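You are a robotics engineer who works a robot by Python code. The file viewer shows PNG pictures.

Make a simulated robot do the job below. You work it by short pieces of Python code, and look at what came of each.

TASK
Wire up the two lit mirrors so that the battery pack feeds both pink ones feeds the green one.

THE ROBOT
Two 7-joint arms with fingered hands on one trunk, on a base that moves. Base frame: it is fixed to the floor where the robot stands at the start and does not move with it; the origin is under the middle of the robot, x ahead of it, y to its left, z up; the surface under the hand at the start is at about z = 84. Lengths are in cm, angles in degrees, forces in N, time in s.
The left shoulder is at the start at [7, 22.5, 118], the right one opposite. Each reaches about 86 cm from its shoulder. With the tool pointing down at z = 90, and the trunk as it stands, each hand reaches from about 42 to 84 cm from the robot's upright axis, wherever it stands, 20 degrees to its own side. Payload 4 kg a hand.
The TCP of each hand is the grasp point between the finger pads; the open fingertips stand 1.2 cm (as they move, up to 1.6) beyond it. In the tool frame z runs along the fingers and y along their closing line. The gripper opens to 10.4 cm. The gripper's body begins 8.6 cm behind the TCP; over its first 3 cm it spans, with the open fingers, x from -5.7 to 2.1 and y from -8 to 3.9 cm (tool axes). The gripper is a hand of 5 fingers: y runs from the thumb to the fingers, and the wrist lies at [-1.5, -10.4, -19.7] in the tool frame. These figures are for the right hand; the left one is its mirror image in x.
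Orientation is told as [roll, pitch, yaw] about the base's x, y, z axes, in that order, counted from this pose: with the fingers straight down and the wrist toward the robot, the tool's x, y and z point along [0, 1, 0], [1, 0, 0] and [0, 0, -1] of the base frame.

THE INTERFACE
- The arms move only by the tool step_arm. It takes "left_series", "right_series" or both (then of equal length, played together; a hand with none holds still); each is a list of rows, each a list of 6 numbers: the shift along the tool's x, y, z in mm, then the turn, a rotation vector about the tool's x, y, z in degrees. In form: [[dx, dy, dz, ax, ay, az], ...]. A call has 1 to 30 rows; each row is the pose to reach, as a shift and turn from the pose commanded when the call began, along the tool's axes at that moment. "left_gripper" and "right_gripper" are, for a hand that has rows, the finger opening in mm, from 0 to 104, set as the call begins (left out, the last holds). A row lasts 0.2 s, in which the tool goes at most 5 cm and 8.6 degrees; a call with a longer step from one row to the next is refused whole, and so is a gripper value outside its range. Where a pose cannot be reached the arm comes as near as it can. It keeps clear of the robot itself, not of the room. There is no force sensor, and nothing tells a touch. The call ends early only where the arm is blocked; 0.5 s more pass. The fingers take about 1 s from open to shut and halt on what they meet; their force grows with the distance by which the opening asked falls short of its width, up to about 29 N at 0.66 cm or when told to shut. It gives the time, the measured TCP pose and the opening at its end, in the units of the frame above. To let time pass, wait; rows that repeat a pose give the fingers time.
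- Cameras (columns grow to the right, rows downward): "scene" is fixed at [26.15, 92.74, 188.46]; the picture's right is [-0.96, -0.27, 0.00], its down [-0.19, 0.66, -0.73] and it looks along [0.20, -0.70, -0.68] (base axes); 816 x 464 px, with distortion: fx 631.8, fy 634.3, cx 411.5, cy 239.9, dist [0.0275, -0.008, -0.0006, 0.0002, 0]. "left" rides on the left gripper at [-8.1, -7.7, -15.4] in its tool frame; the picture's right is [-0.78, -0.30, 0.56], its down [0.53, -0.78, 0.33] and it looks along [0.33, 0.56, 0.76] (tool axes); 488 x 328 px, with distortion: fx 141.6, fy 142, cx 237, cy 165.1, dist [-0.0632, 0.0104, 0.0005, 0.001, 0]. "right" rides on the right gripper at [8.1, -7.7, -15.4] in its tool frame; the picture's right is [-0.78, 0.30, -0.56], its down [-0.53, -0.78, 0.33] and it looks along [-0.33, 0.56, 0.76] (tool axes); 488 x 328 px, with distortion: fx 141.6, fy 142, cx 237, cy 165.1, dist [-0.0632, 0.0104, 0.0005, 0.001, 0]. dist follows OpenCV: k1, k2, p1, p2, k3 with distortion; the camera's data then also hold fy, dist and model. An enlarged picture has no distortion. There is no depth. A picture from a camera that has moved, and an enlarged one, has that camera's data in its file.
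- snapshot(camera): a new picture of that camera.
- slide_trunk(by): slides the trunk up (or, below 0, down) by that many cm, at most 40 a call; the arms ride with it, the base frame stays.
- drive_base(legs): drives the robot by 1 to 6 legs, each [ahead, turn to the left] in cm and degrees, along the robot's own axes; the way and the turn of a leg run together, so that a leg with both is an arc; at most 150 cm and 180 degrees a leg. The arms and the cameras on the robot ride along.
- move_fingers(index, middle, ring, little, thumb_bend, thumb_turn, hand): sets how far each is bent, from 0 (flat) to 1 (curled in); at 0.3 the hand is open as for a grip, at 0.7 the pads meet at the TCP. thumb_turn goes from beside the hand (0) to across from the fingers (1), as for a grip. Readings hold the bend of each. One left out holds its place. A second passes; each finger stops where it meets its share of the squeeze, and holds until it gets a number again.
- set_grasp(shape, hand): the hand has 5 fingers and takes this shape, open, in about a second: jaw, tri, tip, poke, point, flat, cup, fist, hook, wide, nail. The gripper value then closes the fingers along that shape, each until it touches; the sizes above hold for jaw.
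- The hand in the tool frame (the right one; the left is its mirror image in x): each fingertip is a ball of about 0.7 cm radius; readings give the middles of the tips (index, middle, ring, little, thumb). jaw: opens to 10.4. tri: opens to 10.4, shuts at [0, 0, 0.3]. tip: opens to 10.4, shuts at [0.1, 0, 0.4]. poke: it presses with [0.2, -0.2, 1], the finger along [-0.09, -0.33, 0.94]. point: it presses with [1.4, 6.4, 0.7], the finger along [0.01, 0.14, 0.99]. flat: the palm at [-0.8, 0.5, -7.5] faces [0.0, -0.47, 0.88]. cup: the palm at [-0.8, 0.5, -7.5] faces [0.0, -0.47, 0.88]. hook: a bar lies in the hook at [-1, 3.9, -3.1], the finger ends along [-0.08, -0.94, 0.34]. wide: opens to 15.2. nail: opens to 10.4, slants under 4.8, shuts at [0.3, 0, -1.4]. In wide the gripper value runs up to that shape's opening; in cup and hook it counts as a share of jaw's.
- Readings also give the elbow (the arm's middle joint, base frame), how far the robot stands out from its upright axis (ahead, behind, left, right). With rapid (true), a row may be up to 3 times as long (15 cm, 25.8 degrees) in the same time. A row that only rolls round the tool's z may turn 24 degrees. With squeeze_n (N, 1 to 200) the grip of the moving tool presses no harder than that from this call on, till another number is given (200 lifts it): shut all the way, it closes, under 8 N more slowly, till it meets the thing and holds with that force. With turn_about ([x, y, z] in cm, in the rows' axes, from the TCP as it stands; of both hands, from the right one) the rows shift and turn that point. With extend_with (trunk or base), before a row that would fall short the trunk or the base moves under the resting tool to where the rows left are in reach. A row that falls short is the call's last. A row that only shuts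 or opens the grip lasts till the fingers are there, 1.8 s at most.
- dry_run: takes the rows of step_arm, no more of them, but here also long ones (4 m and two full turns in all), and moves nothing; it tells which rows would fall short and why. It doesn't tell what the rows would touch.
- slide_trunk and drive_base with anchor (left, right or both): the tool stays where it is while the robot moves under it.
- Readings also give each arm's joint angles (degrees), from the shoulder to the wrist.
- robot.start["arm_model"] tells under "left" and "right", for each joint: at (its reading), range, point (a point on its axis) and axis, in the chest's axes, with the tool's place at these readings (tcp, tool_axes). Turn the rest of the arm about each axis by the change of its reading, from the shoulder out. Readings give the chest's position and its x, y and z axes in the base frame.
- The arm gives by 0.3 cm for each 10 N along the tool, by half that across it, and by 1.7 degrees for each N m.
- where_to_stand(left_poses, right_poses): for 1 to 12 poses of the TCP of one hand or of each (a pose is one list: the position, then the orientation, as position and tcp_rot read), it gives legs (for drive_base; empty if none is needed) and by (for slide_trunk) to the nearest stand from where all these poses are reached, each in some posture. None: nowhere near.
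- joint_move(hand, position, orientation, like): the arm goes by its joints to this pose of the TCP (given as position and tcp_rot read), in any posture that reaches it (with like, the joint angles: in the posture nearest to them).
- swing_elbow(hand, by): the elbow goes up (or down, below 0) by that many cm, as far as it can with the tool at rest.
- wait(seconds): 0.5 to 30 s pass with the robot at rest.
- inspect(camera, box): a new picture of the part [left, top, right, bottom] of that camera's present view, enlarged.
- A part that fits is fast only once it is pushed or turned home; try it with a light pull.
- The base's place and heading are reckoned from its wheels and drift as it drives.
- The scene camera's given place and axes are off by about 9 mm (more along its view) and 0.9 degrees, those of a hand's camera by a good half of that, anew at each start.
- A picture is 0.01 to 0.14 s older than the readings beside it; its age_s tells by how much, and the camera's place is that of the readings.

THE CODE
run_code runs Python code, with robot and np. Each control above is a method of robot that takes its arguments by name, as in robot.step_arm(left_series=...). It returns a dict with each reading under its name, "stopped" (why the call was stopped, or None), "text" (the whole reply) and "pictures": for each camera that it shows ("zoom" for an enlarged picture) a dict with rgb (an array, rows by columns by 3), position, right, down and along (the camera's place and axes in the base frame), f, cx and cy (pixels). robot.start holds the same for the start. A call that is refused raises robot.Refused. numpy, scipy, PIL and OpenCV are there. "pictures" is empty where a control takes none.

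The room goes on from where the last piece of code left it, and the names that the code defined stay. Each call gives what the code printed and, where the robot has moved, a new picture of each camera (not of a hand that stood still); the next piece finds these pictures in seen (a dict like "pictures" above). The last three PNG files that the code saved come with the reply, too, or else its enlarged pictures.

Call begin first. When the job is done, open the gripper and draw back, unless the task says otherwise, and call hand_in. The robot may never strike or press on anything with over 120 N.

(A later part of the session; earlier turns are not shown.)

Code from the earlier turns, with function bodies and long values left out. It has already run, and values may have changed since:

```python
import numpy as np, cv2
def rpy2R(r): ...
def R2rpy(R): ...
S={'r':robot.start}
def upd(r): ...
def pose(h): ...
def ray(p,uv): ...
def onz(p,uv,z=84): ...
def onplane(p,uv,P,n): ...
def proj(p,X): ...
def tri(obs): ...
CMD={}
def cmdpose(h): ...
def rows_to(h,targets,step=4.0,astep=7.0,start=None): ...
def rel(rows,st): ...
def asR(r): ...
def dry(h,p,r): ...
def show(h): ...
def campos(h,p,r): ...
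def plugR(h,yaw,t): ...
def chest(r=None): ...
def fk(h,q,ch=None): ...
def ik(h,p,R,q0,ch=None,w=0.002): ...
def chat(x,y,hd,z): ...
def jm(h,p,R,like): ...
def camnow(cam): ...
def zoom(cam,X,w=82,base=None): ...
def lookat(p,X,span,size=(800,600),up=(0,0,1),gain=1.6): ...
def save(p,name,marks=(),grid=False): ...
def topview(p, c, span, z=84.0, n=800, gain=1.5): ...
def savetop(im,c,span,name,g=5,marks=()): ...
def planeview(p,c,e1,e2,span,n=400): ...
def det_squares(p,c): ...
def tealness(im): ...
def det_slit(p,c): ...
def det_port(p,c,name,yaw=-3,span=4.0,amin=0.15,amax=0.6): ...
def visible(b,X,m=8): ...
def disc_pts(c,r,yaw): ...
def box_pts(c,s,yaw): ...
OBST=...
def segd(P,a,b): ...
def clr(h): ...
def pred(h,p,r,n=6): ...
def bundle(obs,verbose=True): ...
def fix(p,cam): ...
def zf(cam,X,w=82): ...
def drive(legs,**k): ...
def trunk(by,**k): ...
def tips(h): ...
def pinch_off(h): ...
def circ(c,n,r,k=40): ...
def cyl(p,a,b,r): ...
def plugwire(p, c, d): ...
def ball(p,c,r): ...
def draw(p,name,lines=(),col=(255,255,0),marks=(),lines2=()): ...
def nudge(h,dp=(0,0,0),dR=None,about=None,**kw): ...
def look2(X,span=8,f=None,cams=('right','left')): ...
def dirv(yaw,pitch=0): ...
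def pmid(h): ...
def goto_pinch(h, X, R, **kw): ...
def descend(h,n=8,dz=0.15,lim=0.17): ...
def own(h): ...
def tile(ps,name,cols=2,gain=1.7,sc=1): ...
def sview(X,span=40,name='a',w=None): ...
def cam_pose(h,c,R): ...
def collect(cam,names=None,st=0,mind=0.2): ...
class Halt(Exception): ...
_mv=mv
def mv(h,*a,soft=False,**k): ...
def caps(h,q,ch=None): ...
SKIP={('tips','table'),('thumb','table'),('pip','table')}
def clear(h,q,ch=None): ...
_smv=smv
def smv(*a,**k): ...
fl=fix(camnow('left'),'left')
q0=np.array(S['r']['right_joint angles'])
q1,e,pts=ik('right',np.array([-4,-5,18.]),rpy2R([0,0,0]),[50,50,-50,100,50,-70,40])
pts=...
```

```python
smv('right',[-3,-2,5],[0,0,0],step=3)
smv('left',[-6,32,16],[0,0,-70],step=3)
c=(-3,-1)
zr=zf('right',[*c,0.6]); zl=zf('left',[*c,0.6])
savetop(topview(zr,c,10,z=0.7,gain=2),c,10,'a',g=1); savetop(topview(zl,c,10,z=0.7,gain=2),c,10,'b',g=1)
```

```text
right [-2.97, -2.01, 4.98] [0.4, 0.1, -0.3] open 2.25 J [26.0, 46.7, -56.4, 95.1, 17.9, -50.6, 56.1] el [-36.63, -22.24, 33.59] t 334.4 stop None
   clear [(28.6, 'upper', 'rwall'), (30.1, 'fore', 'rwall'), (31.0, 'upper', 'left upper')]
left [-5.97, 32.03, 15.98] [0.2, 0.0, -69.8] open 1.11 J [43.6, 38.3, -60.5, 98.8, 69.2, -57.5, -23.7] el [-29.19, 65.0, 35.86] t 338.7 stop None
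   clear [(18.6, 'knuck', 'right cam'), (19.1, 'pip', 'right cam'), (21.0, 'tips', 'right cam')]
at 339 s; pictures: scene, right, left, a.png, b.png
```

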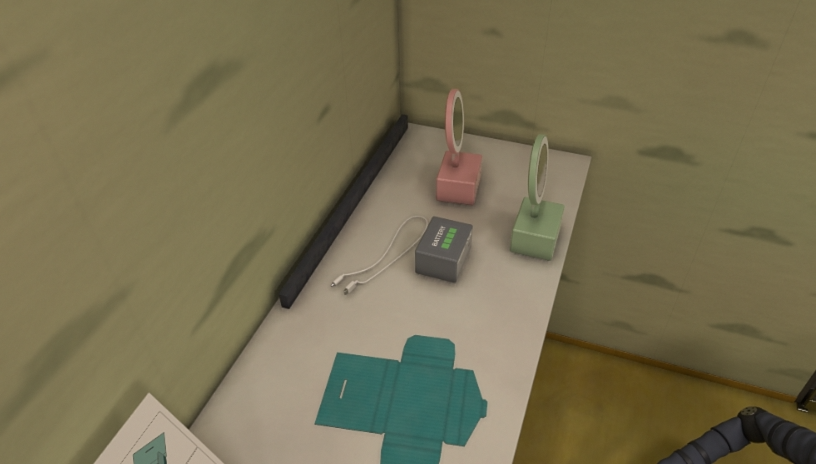

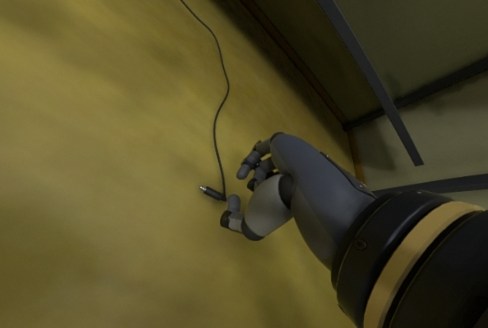

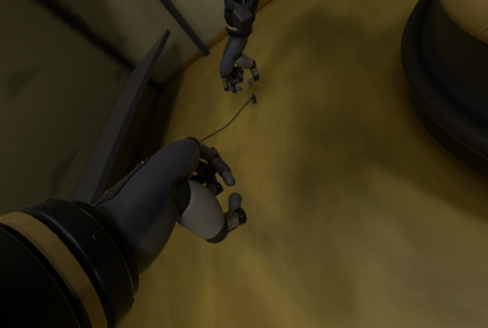

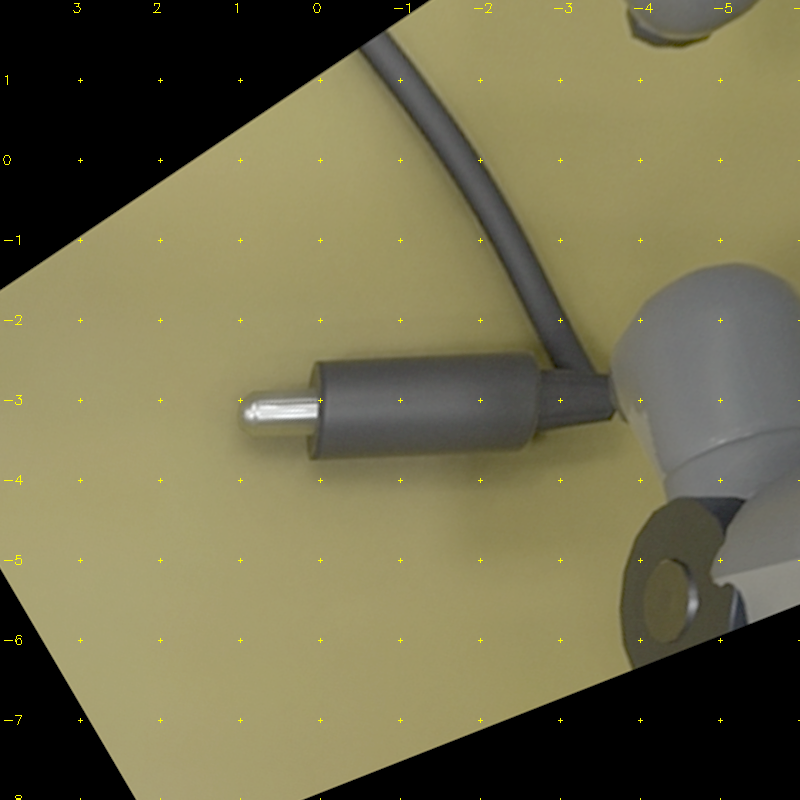

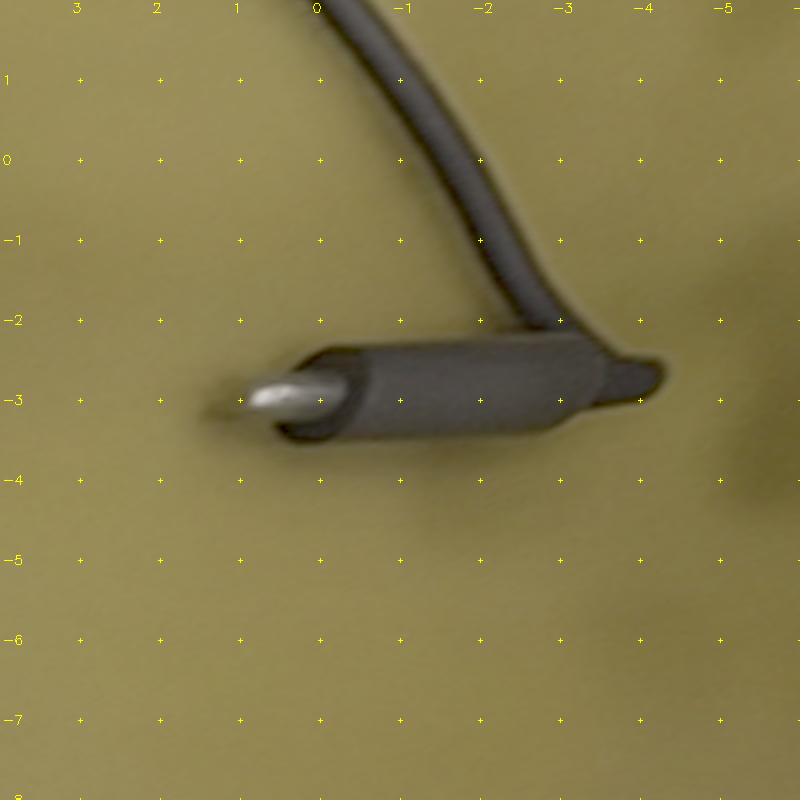

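```python
mv('right',grip=19,hold=2,quiet=True)
Rf=rpy2R([0,-2,2])
goto_pinch('right',[-3.08,-1.25,3.0],Rf,step=2)
goto_pinch('right',[-3.08,-1.25,1.5],Rf,step=0.7)
descend('right',n=9)
V=look2(pmid('right'),7)
```

```text
right [-3.05, -1.43, 1.6] [0.2, -2.0, 1.7] open 1.86 J [23.1, 43.8, -56.6, 90.1, 11.8, -44.3, 57.1] el [-37.37, -20.55, 31.96] t 340.5 stop None
right [-3.01, -1.47, 0.11] [0.1, -2.0, 1.7] open 1.86 J [22.6, 42.2, -56.7, 87.1, 10.5, -42.4, 57.2] el [-37.14, -20.35, 31.51] t 341.5 stop None
0.05 [-3.01 -1.47  0.11] [-1.34 -1.13  1.46 -4.86 -1.35  1.61] 0.0
-0.1 [-2.93 -1.44 -0.09] [-1.26 -1.1   1.26 -4.78 -1.32  1.41] -0.05
-0.25 [-2.94 -1.37 -0.25] [-1.27 -1.03  1.1  -4.79 -1.25  1.25] -0.06
-0.4 [-3.02 -1.41 -0.4 ] [-1.35 -1.07  0.95 -4.87 -1.29  1.1 ] -0.06
-0.55 [-2.96 -1.41 -0.36] [-1.29 -1.07  0.99 -4.81 -1.29  1.14] 0.13
-0.7 [-3.02 -1.5  -0.59] [-1.35 -1.16  0.76 -4.87 -1.38  0.91] 0.05
-0.85 [-3.04 -1.45 -0.63] [-1.37 -1.11  0.72 -4.8  -1.26  0.82] 0.16
-1.0 [-3.03 -1.45 -0.66] [-1.39 -1.07  0.83 -4.79 -1.26  0.79] 0.28
at 345 s; pictures: scene, right, a.png, b.png
```

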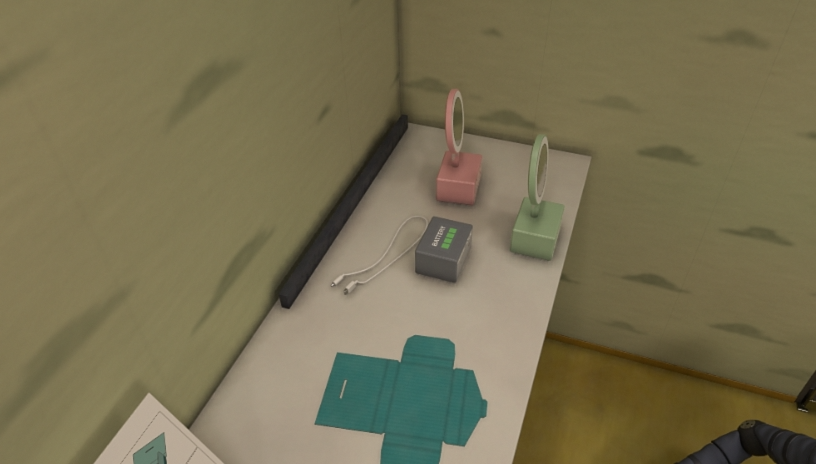

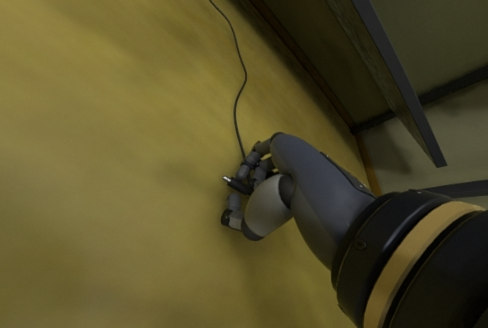

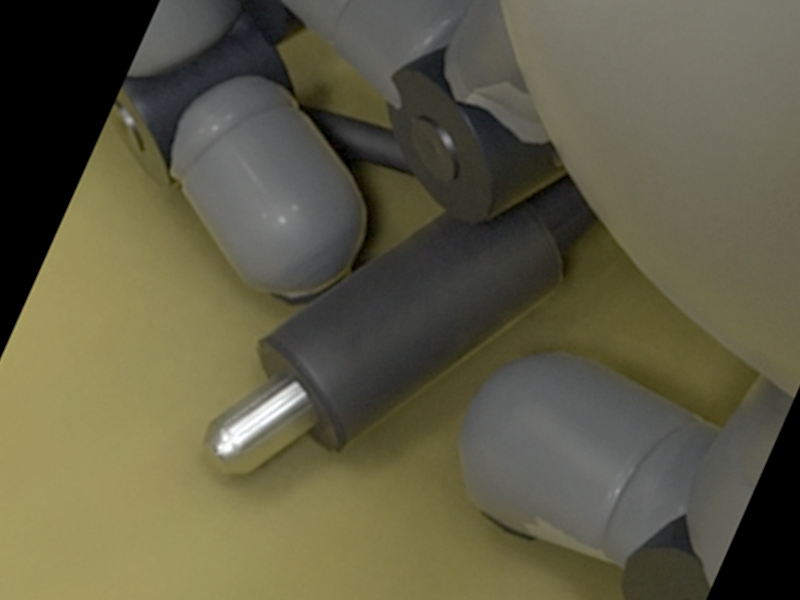

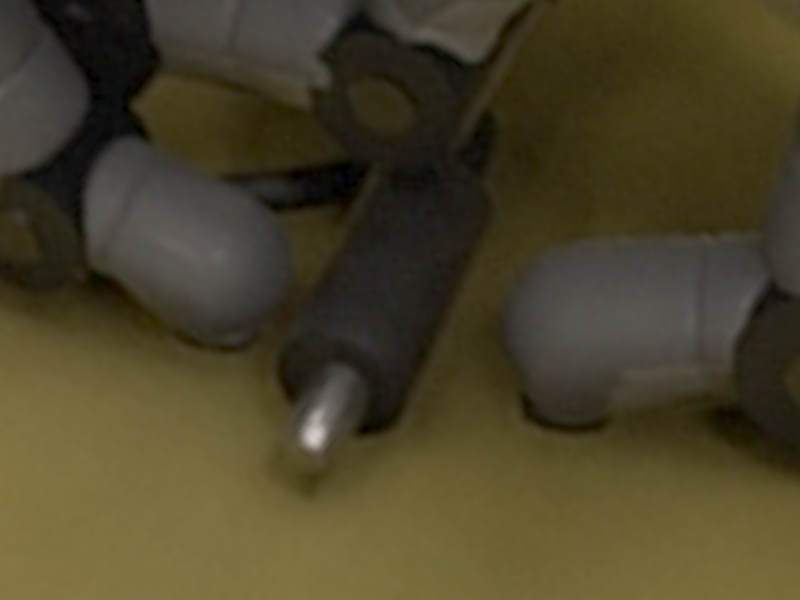

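```python
nudge('right',[0,0,0.15],quiet=True)
x=mv('right',grip=0,hold=4,squeeze_n=6); print(x['right_fingertips'])
x=nudge('right',[0,0,4],step=0.8); print(x['right_fingertips'])
V=look2(pmid('right'),7); o=[own('right')]
```

```text
right [-2.96, -1.27, -0.81] [0.0, -2.1, 1.6] open 0.79 J [22.3, 41.3, -56.6, 85.3, 9.8, -41.2, 57.2] el [-37.06, -19.9, 30.99] t 346.9 stop None
[[0.39, 1.04, -1.43], [-0.87, -0.44, -5.24], [-2.47, -0.84, -6.1], [-3.53, -0.82, -6.69], [0.25, -1.34, -1.64]]
right [-2.89, -1.41, 3.11] [0.0, -2.0, 1.6] open 0.66 J [24.3, 45.0, -57.1, 92.4, 13.2, -46.2, 57.1] el [-37.01, -21.48, 33.23] t 348.4 stop None
[[0.39, 0.83, -1.32], [-0.93, -0.33, -5.91], [-2.47, -0.38, -6.53], [-3.75, -0.6, -6.95], [0.25, -1.31, -1.44]]
at 348 s; pictures: scene, right, a.png, b.png
```

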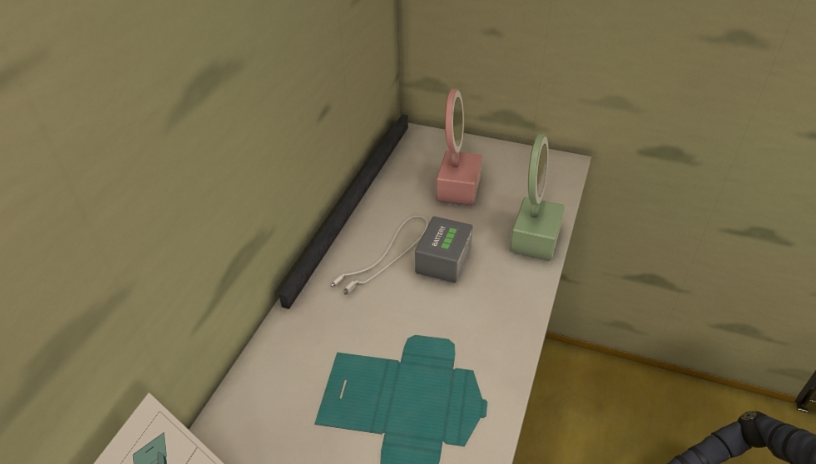

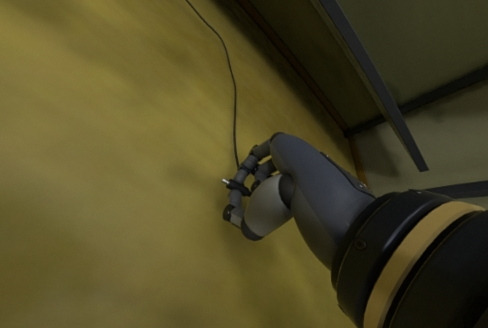

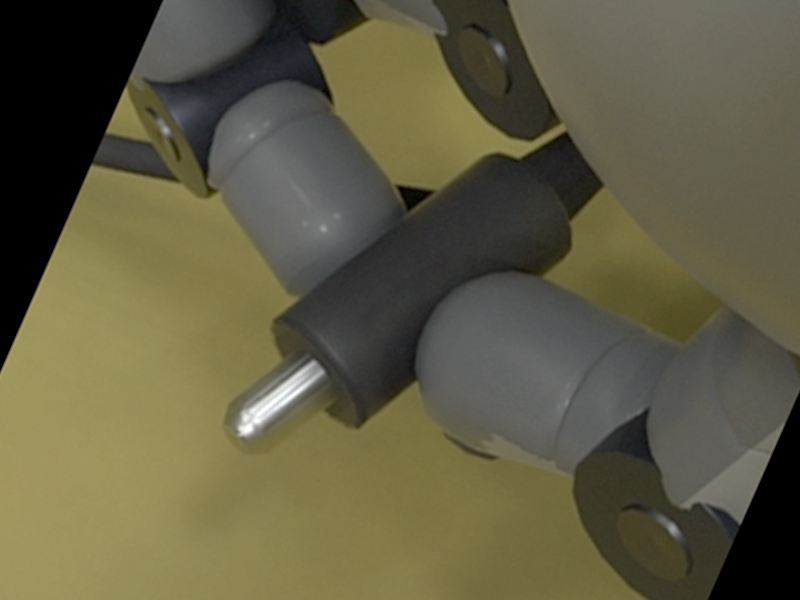

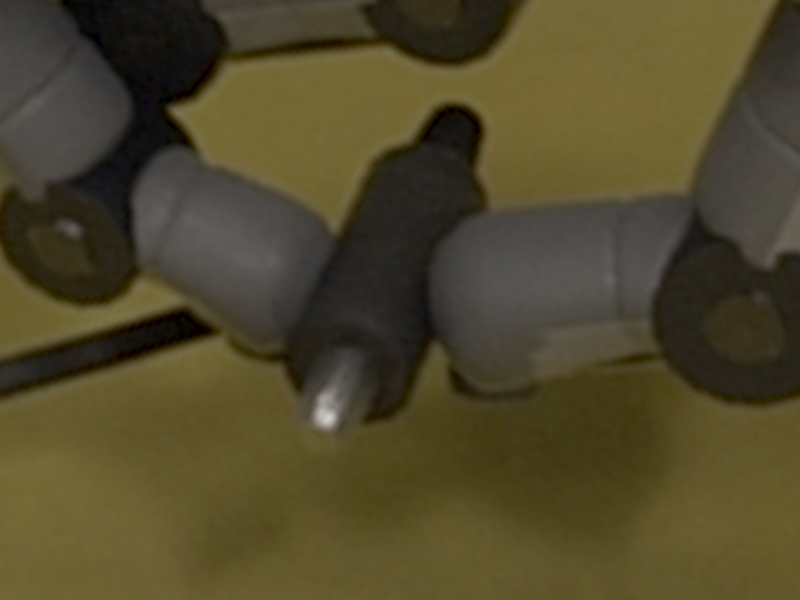

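```python
mv('right',[2,0,36],[0,-2,0],step=4.5)
trunk(38); o.append(own('right')); print(S['r']['right_opening'])
tile(o,'a')
```

```text
right [2.07, 0.14, 35.72] [0.4, -1.8, 0.0] open 0.65 J [56.5, 48.5, -45.7, 111.9, 45.9, -87.5, 46.5] el [-28.2, -22.9, 43.33] t 350.5 stop None
chest [-55.42, 23.28, 92.65] None
0.65
at 357 s; pictures: scene, right, left, a.png
```

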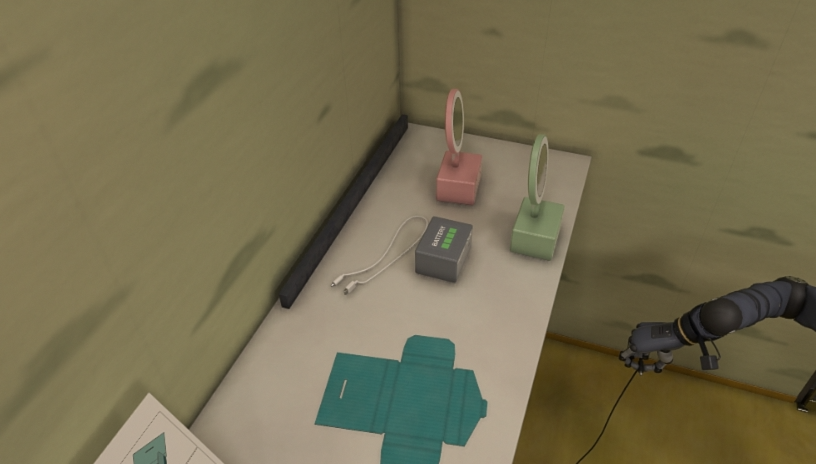

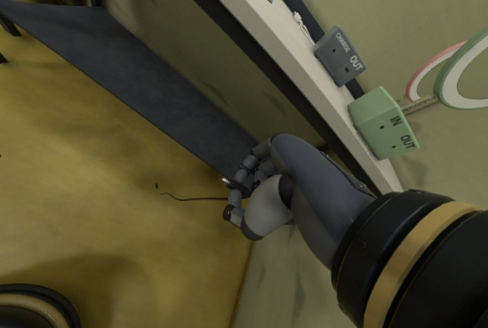

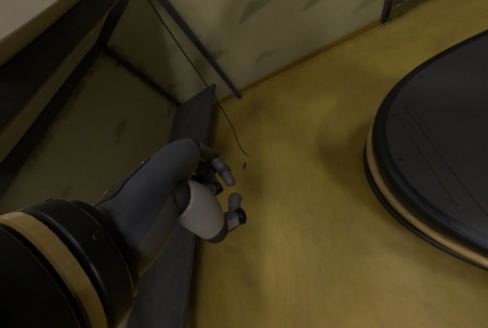

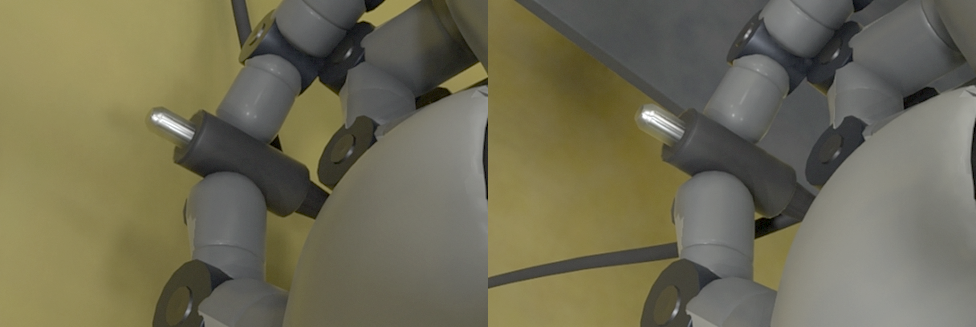

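```python
mv('right',[0,2,76],[0,-8,0],grip=0,squeeze_n=12,quiet=True)
trunk(40); trunk(8); o.append(own('right')); print(S['r']['right_opening'])
print(dry('right',[2,4,152],[0,-25,0]))
mv('right',[2,4,152],[0,-25,0],step=4); o.append(own('right'))
tile(o,'a'); show('left')
```

```text
chest [-55.21, 23.18, 132.56] None
chest [-55.35, 23.25, 140.62] None
0.54
every row is in reach
right fingertips at the last pose, as now bent (base frame): [[2.1, 4.5, 153.8], [-0.9, 3.3, 157.4], [-1.3, 1.7, 158.0], [-1.6, 0.5, 158.3], [0.1, 4.4, 153.0]]
right [1.75, 3.96, 151.85] [-0.1, -25.1, -0.1] open 0.54 J [89.8, 36.6, -39.3, 108.8, 46.2, -105.0, 44.3] el [-20.85, -18.04, 142.23] t 371.3 stop None
left [-5.93, 32.1, 101.98] [0.0, -0.1, -70.2] open 1.11 J [44.2, 38.6, -61.4, 98.6, 70.0, -56.9, -24.2] el [-29.03, 65.06, 121.95] t 371.3 stop None
at 372 s; pictures: scene, right, left, a.png
```

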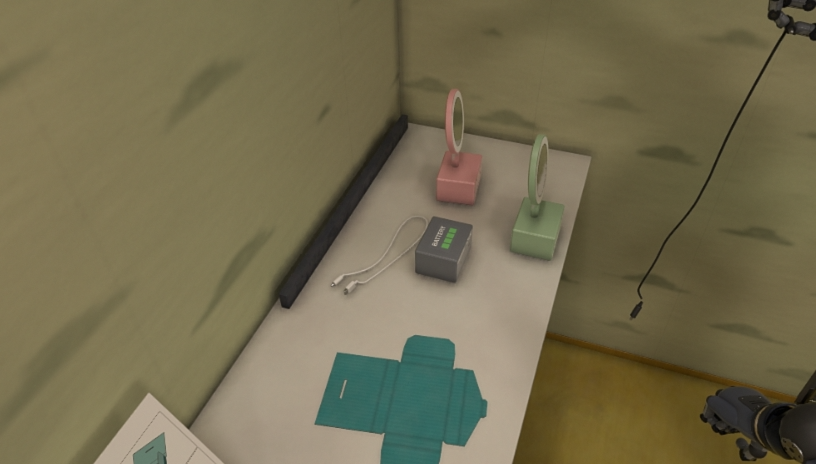

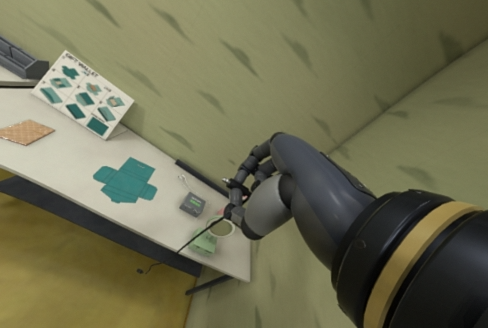

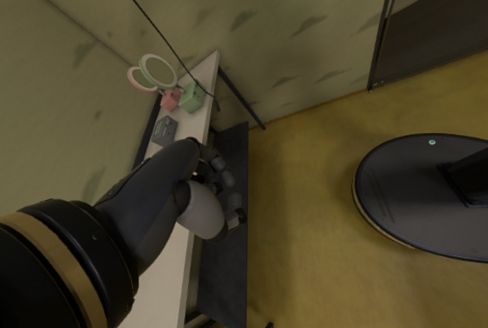

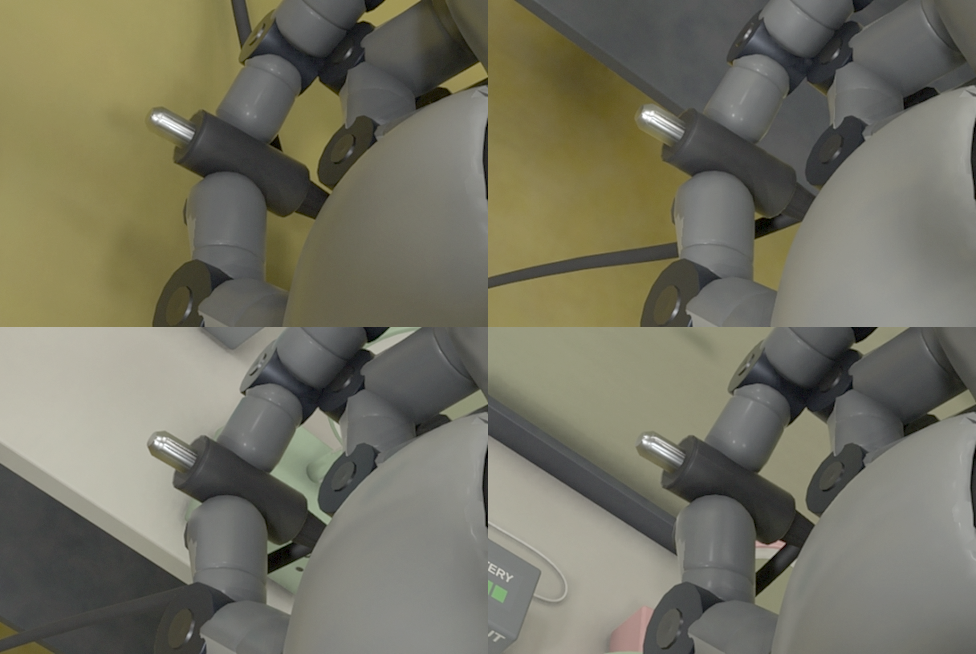

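```python
mv('left',[-10,48,108],[0,0,-50],quiet=True)
mv('right',[3,9,152],[0,-25,0],step=1.5,quiet=True)
drive([[38,0]])
nudge('right',[0,0,-6],step=0.8,hold=4)
sview([42,5,88],name='a'); o.append(own('right')); tile(o[-2:],'b')
```

```text
base [-17.11, 23.54, 0.6] None [-16.8, 23.6, 140.68]
left [28.18, 48.26, 107.72] [0.0, 0.1, -49.7] open 1.11 J [34.6, 68.8, -50.4, 117.2, 74.3, -49.4, -10.2] el [-1.93, 76.32, 130.38] t 381.7 stop None
right [41.61, 9.41, 151.92] [0.1, -25.0, -0.1] open 0.57 J [92.1, 29.0, -43.4, 105.3, 42.0, -106.1, 47.5] el [19.68, -13.45, 143.14] t 381.7 stop None
right [41.08, 9.27, 146.17] [0.2, -25.2, -0.1] open 0.57 J [83.8, 32.3, -44.5, 112.9, 38.6, -103.4, 50.9] el [18.58, -15.1, 138.93] t 384.4 stop None
at 386 s; pictures: scene, right, left, a.png, b.png
```

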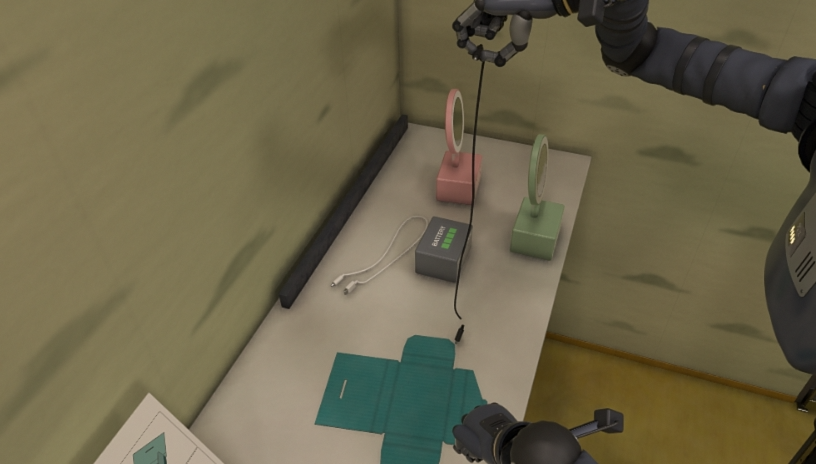

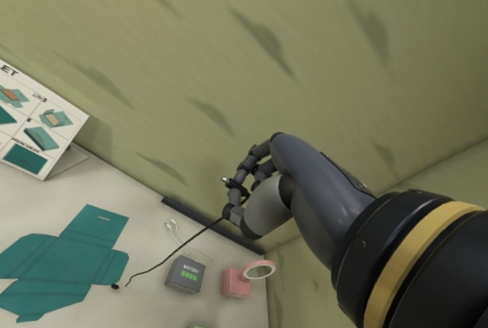

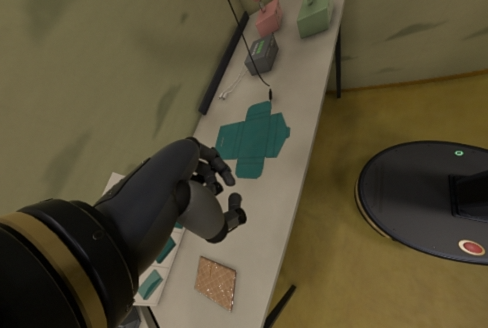

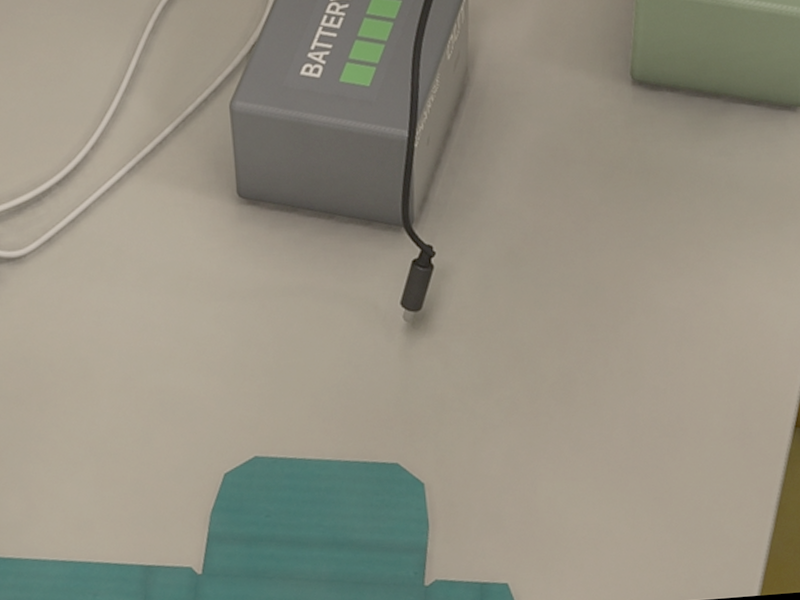

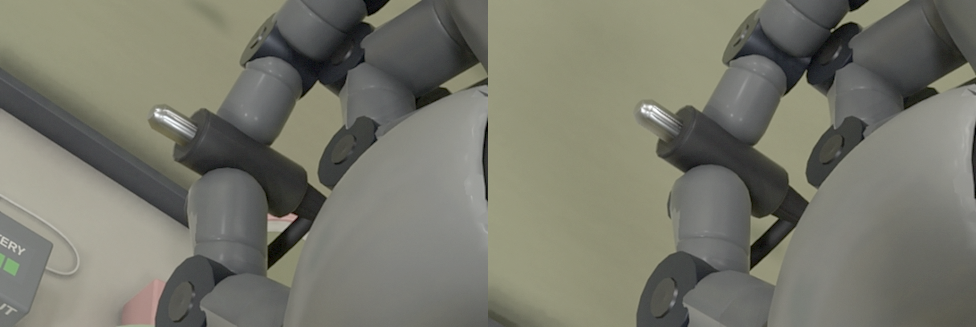

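```python
nudge('right',[12,0,-0.5],step=1.5,quiet=True)
nudge('right',[0,0,-1.3],step=0.7,hold=3,quiet=True)
nudge('right',[-7,1,-4],step=0.7,quiet=True)
sview([45,5,88],name='a')
mv('right',[41,8,126],[0,-15,-15],step=2)
sview([42,5,88],name='b'); o.append(own('right')); tile(o[-2:],'c')
```

```text
right [40.82, 7.97, 126.12] [-0.1, -15.4, -14.8] open 0.5 J [63.4, 34.0, -54.9, 117.1, 22.7, -104.8, 67.8] el [15.99, -15.9, 128.61] t 399.3 stop None
at 400 s; pictures: scene, right, a.png, b.png, c.png
```

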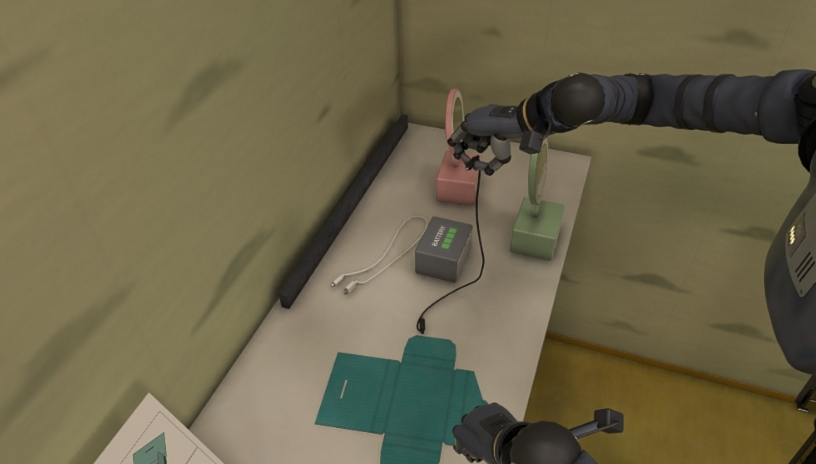

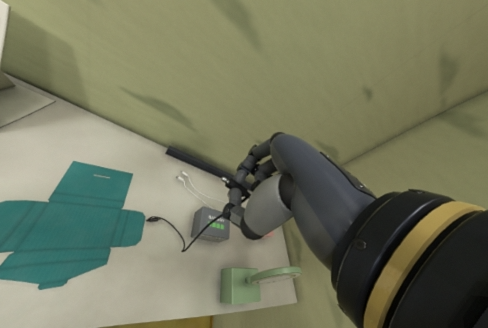

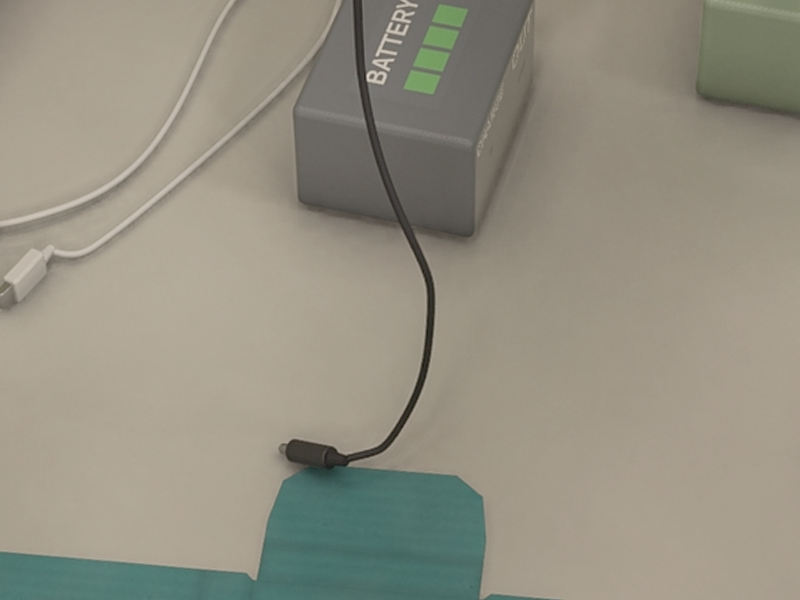

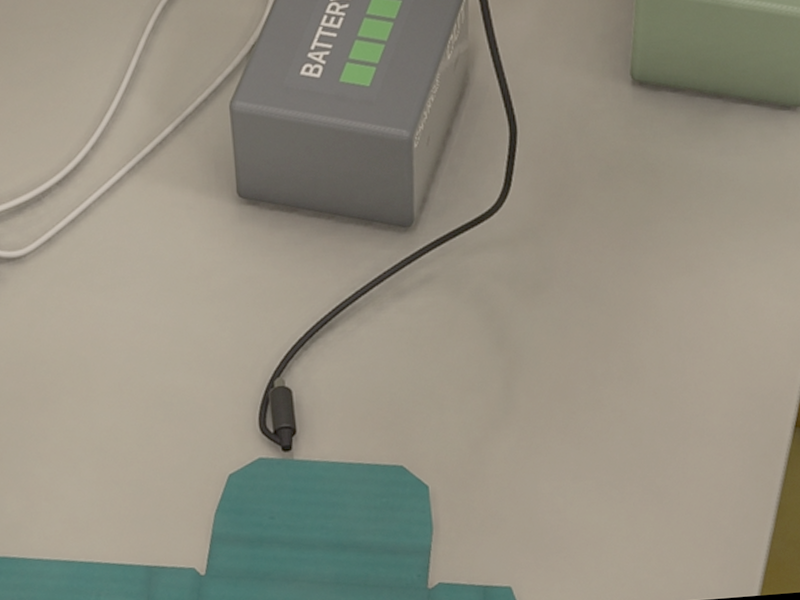

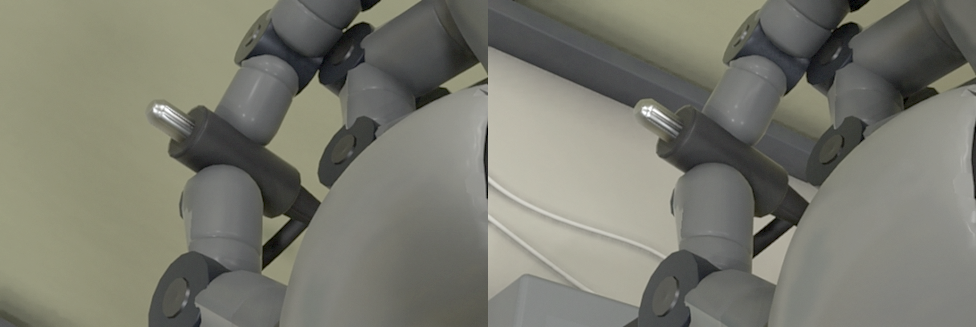

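```python
trunk(-10)
smv('right',[35,5,100],[0,-5,-45],step=2.5,dl=9,da=20)
sview([38,3,88],name='a')
smv('right',[33,3,88],[0,-2,-55],step=2.5,dl=9,da=20)
sview([38,3,88],name='b'); o.append(own('right')); tile(o[-2:],'c')
```

```text
chest [-17.23, 23.6, 130.69] None
right [34.74, 5.01, 100.06] [-0.3, -4.9, -45.2] open 0.5 J [50.8, 33.4, -65.2, 112.6, 18.1, -115.6, 100.1] el [12.91, -15.3, 113.08] t 404.6 stop None
   clear [(9.6, 'upper', 'gring'), (10.3, 'fore', 'gring'), (12.4, 'knuck', 'gring')]
right [32.69, 3.04, 88.03] [-0.2, -1.7, -55.2] open 0.5 J [39.1, 32.7, -67.0, 102.0, 12.4, -106.1, 110.8] el [8.84, -15.09, 109.06] t 407.0 stop None
   clear [(7.7, 'pip', 'bat'), (8.0, 'knuck', 'bat'), (8.8, 'knuck', 'table')]
at 407 s; pictures: scene, right, left, a.png, b.png, c.png
```

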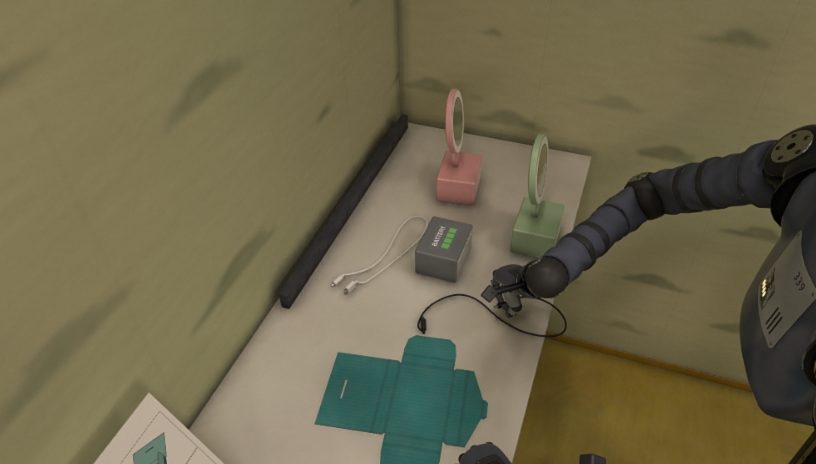

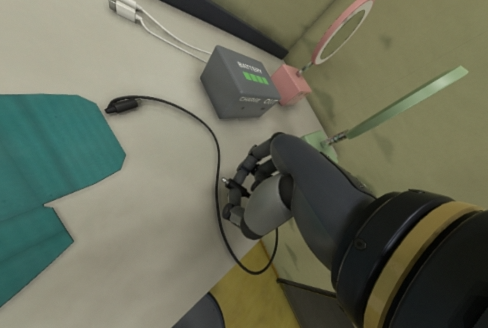

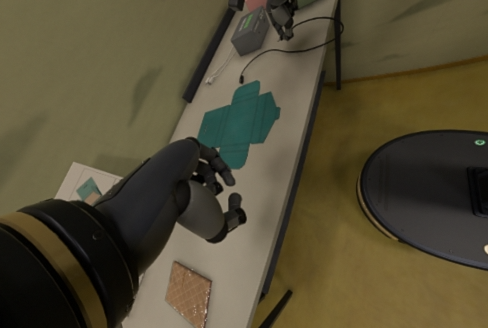

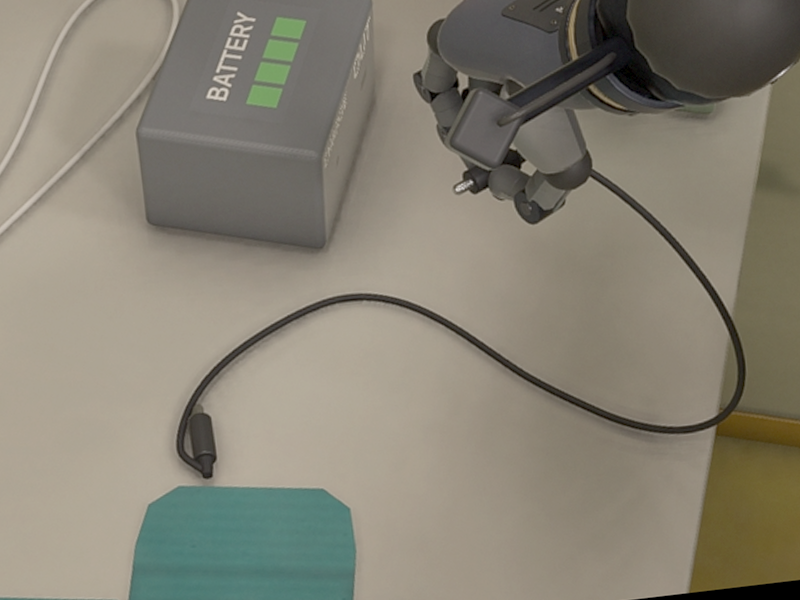

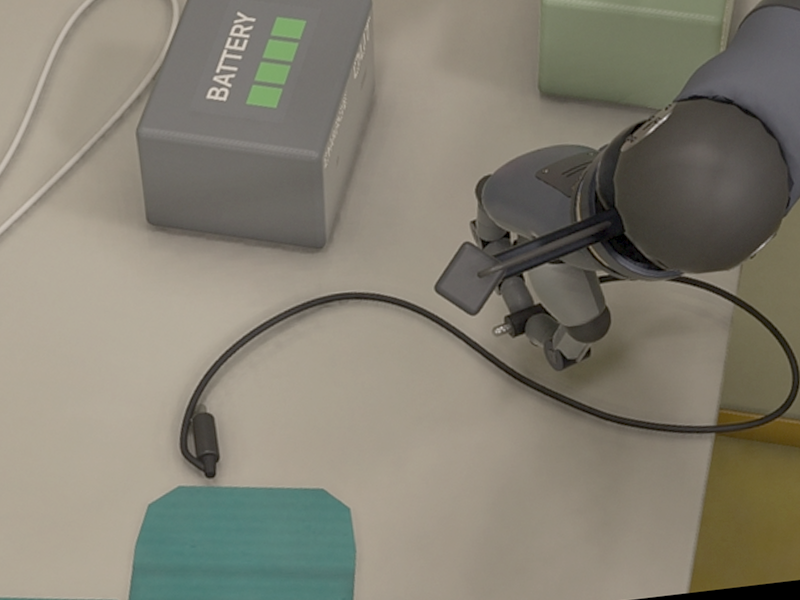

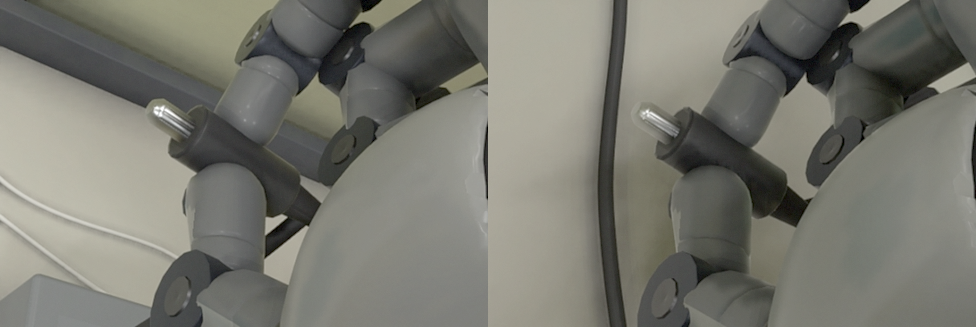

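```python
goto_pinch('right',[35.5,-4,87],rpy2R([0,-2,-58]),step=1.5); print(clr('right'))
goto_pinch('right',[35.5,-4,85.3],rpy2R([0,-2,-58]),step=0.6)
descend('right',n=4,lim=0.12)
x=mv('right',grip=17,hold=5,squeeze_n=200)
V=look2(pmid('right'),8,cams=('right',)); sview([36,0,86],name='b')
```

```text
right [35.21, -4.39, 85.34] [-0.2, -1.8, -57.9] open 0.53 J [37.8, 39.0, -64.5, 95.0, 14.1, -95.2, 108.6] el [7.4, -18.13, 109.8] t 408.7 stop None
[(3.7, 'knuck', 'bat'), (4.6, 'pip', 'bat'), (5.9, 'knuck', 'gbase')]
right [35.48, -4.34, 83.84] [-0.1, -1.8, -58.1] open 0.53 J [38.0, 38.2, -66.2, 92.3, 13.9, -93.0, 109.6] el [7.48, -17.83, 109.85] t 409.7 stop None
84.09 [35.48 -4.34 83.84] [36.35 -4.84 85.2  35.05 -3.16 85.32] 0.0
83.94 [35.35 -4.34 83.65] [36.23 -4.84 85.01 34.92 -3.16 85.13] -0.04
83.79 [35.34 -4.45 83.64] [36.22 -4.95 85.   34.91 -3.27 85.12] 0.1
83.64 [35.41 -4.19 83.44] [36.29 -4.69 84.79 34.99 -3.01 84.92] 0.05
right [35.42, -4.2, 83.46] [-0.2, -1.7, -57.9] open 1.72 J [37.8, 37.9, -66.3, 91.7, 13.6, -92.6, 109.7] el [7.35, -17.67, 109.78] t 413.4 stop None
at 413 s; pictures: scene, right, a.png, b.png
```

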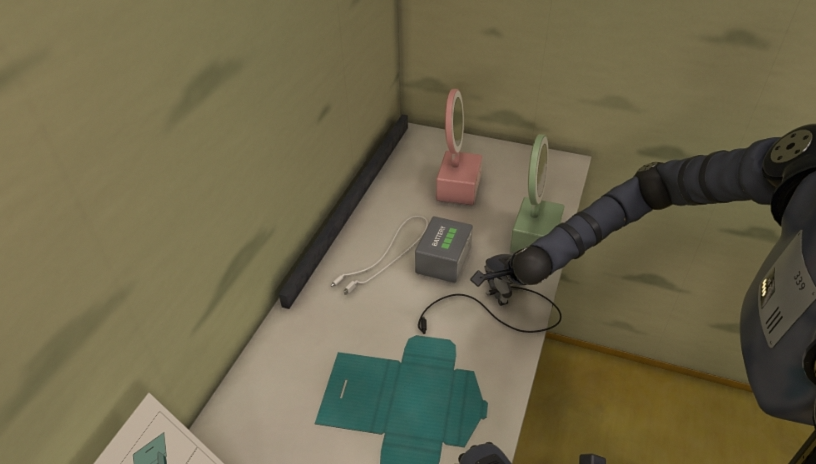

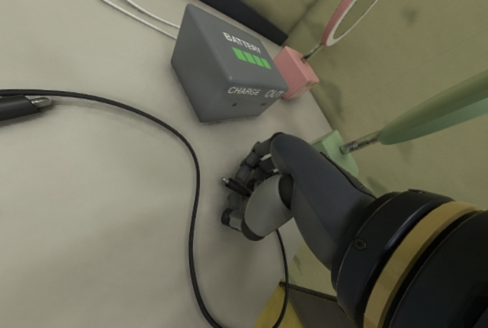

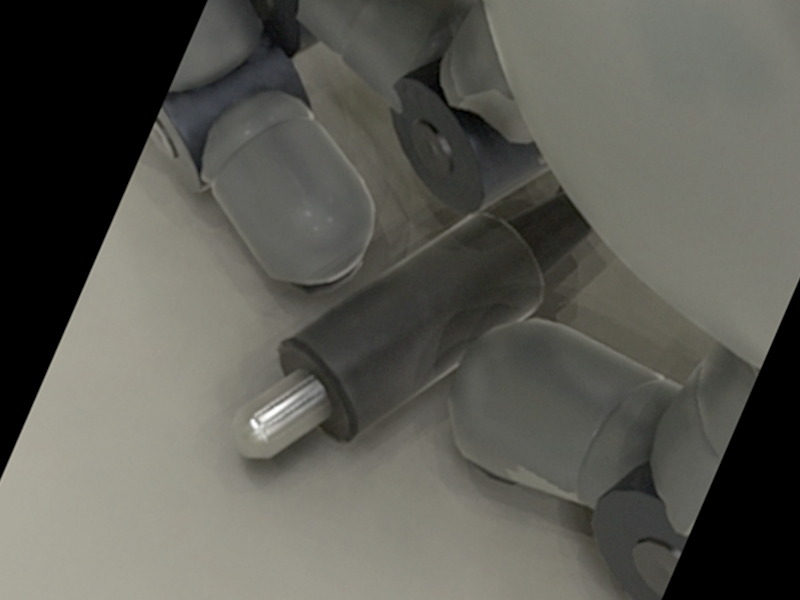

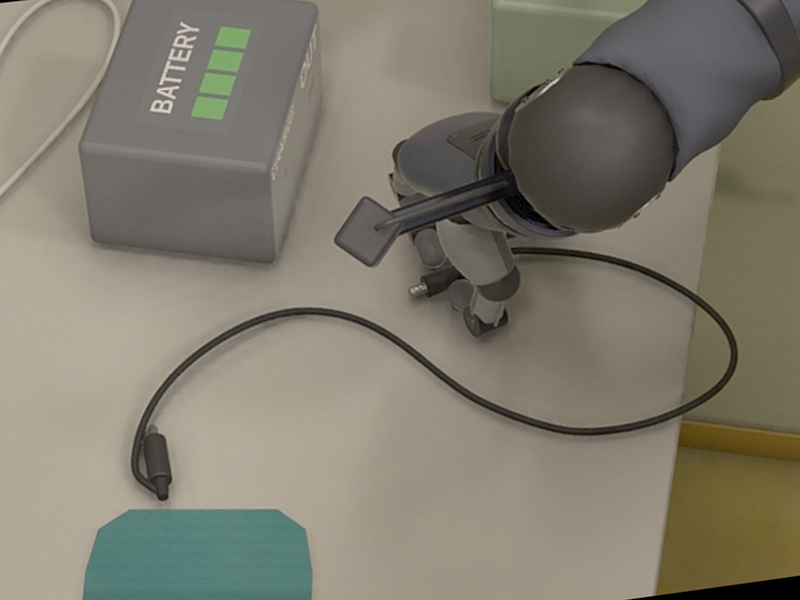

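```python
nudge('right',[0,0,3],step=0.6,hold=4,quiet=True)
sview([36,0,86],name='a')
smv('right',[30,-2,100],[0,-2,-40],step=3)
x=upd(robot.wait(seconds=4))
sview([36,0,86],name='b')
```

```text
right [30.08, -1.98, 99.84] [-0.1, -1.9, -40.4] open 1.72 J [45.1, 51.1, -61.6, 125.6, 24.3, -106.7, 97.8] el [6.53, -23.17, 116.06] t 418.0 stop None
   clear [(4.7, 'knuck', 'gring'), (5.6, 'pip', 'gring'), (9.2, 'wrist', 'gring')]
at 422 s; pictures: scene, right, a.png, b.png
```

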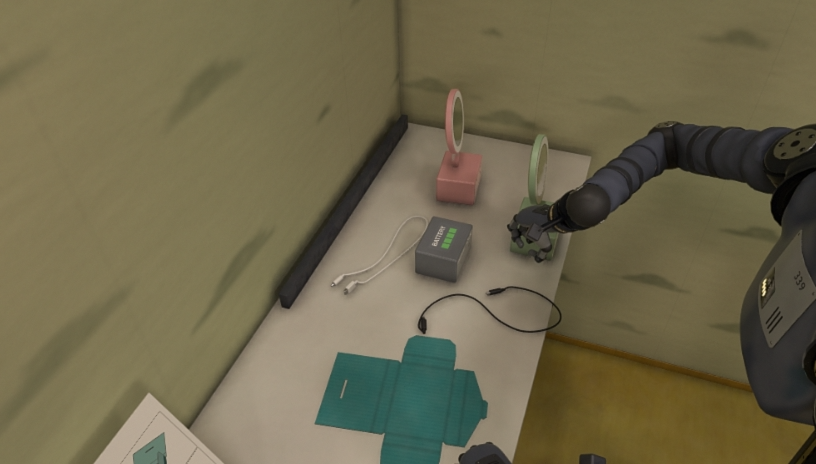

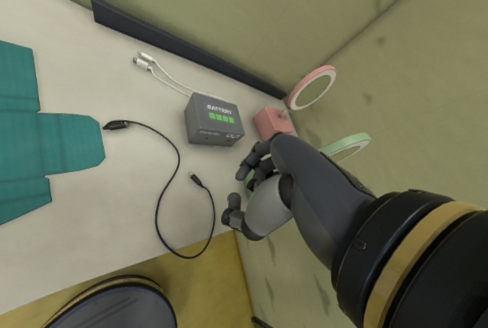

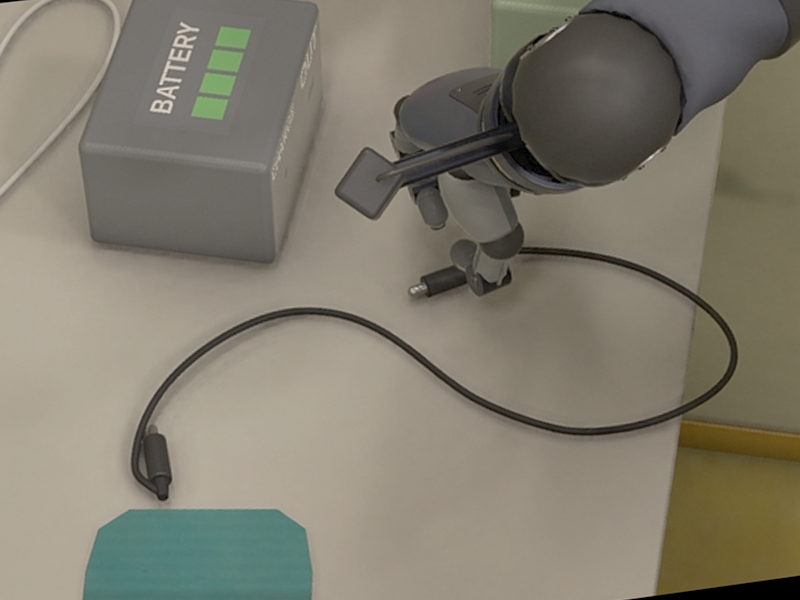

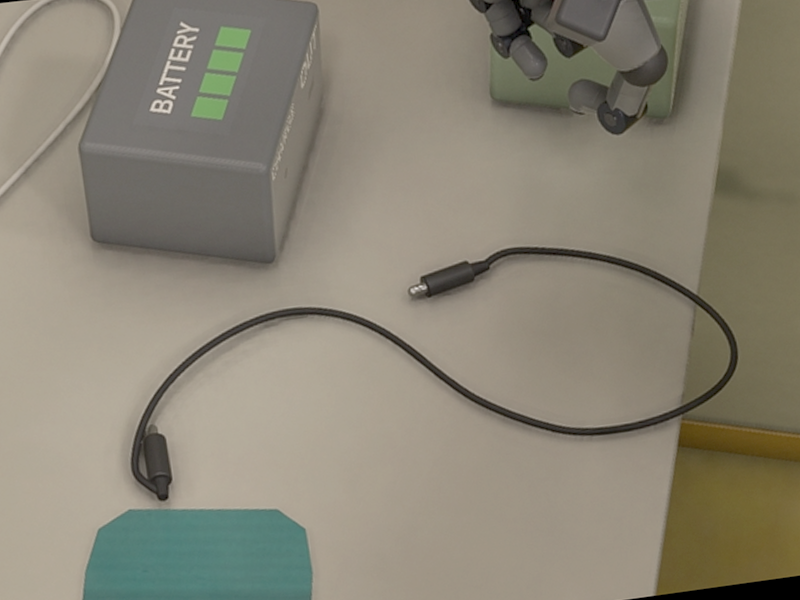

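```python
smv('right',[24,-4,106],[0,5,0],step=3)
smv('left',[26,46,104],[0,5,-40],step=3)
drive([[0,56],[-24,0],[0,-58]])
```

```text
right [23.99, -3.83, 105.99] [0.4, 4.9, -0.2] open 1.72 J [45.6, 77.9, -52.6, 138.8, 52.0, -75.5, 61.6] el [-2.71, -30.64, 125.75] t 424.4 stop None
   clear [(5.7, 'knuck', 'gring'), (6.0, 'pip', 'gring'), (9.8, 'wrist', 'gring')]
left [26.01, 46.15, 104.05] [0.1, 4.7, -40.2] open 1.11 J [41.9, 67.4, -47.8, 127.4, 67.5, -65.7, 13.1] el [-0.13, 76.0, 120.91] t 425.3 stop None
   clear [(24.6, 'knuck', 'table'), (26.0, 'wrist', 'table'), (31.0, 'upper', 'right upper')]
base [-30.16, 2.92, 0.6] None [-30.52, 3.12, 130.63]
left [12.57, 25.97, 103.9] [-0.1, 4.8, -39.9] open 1.11 J [41.8, 67.5, -47.7, 127.5, 67.7, -65.7, 12.9] el [-13.81, 55.78, 121.16] t 432.3 stop None
right [10.76, -24.13, 105.87] [0.4, 5.0, -0.1] open 1.72 J [45.6, 77.9, -52.5, 138.7, 52.1, -75.6, 61.7] el [-15.7, -51.36, 125.66] t 432.3 stop None
at 432 s; pictures: scene, right, left
```

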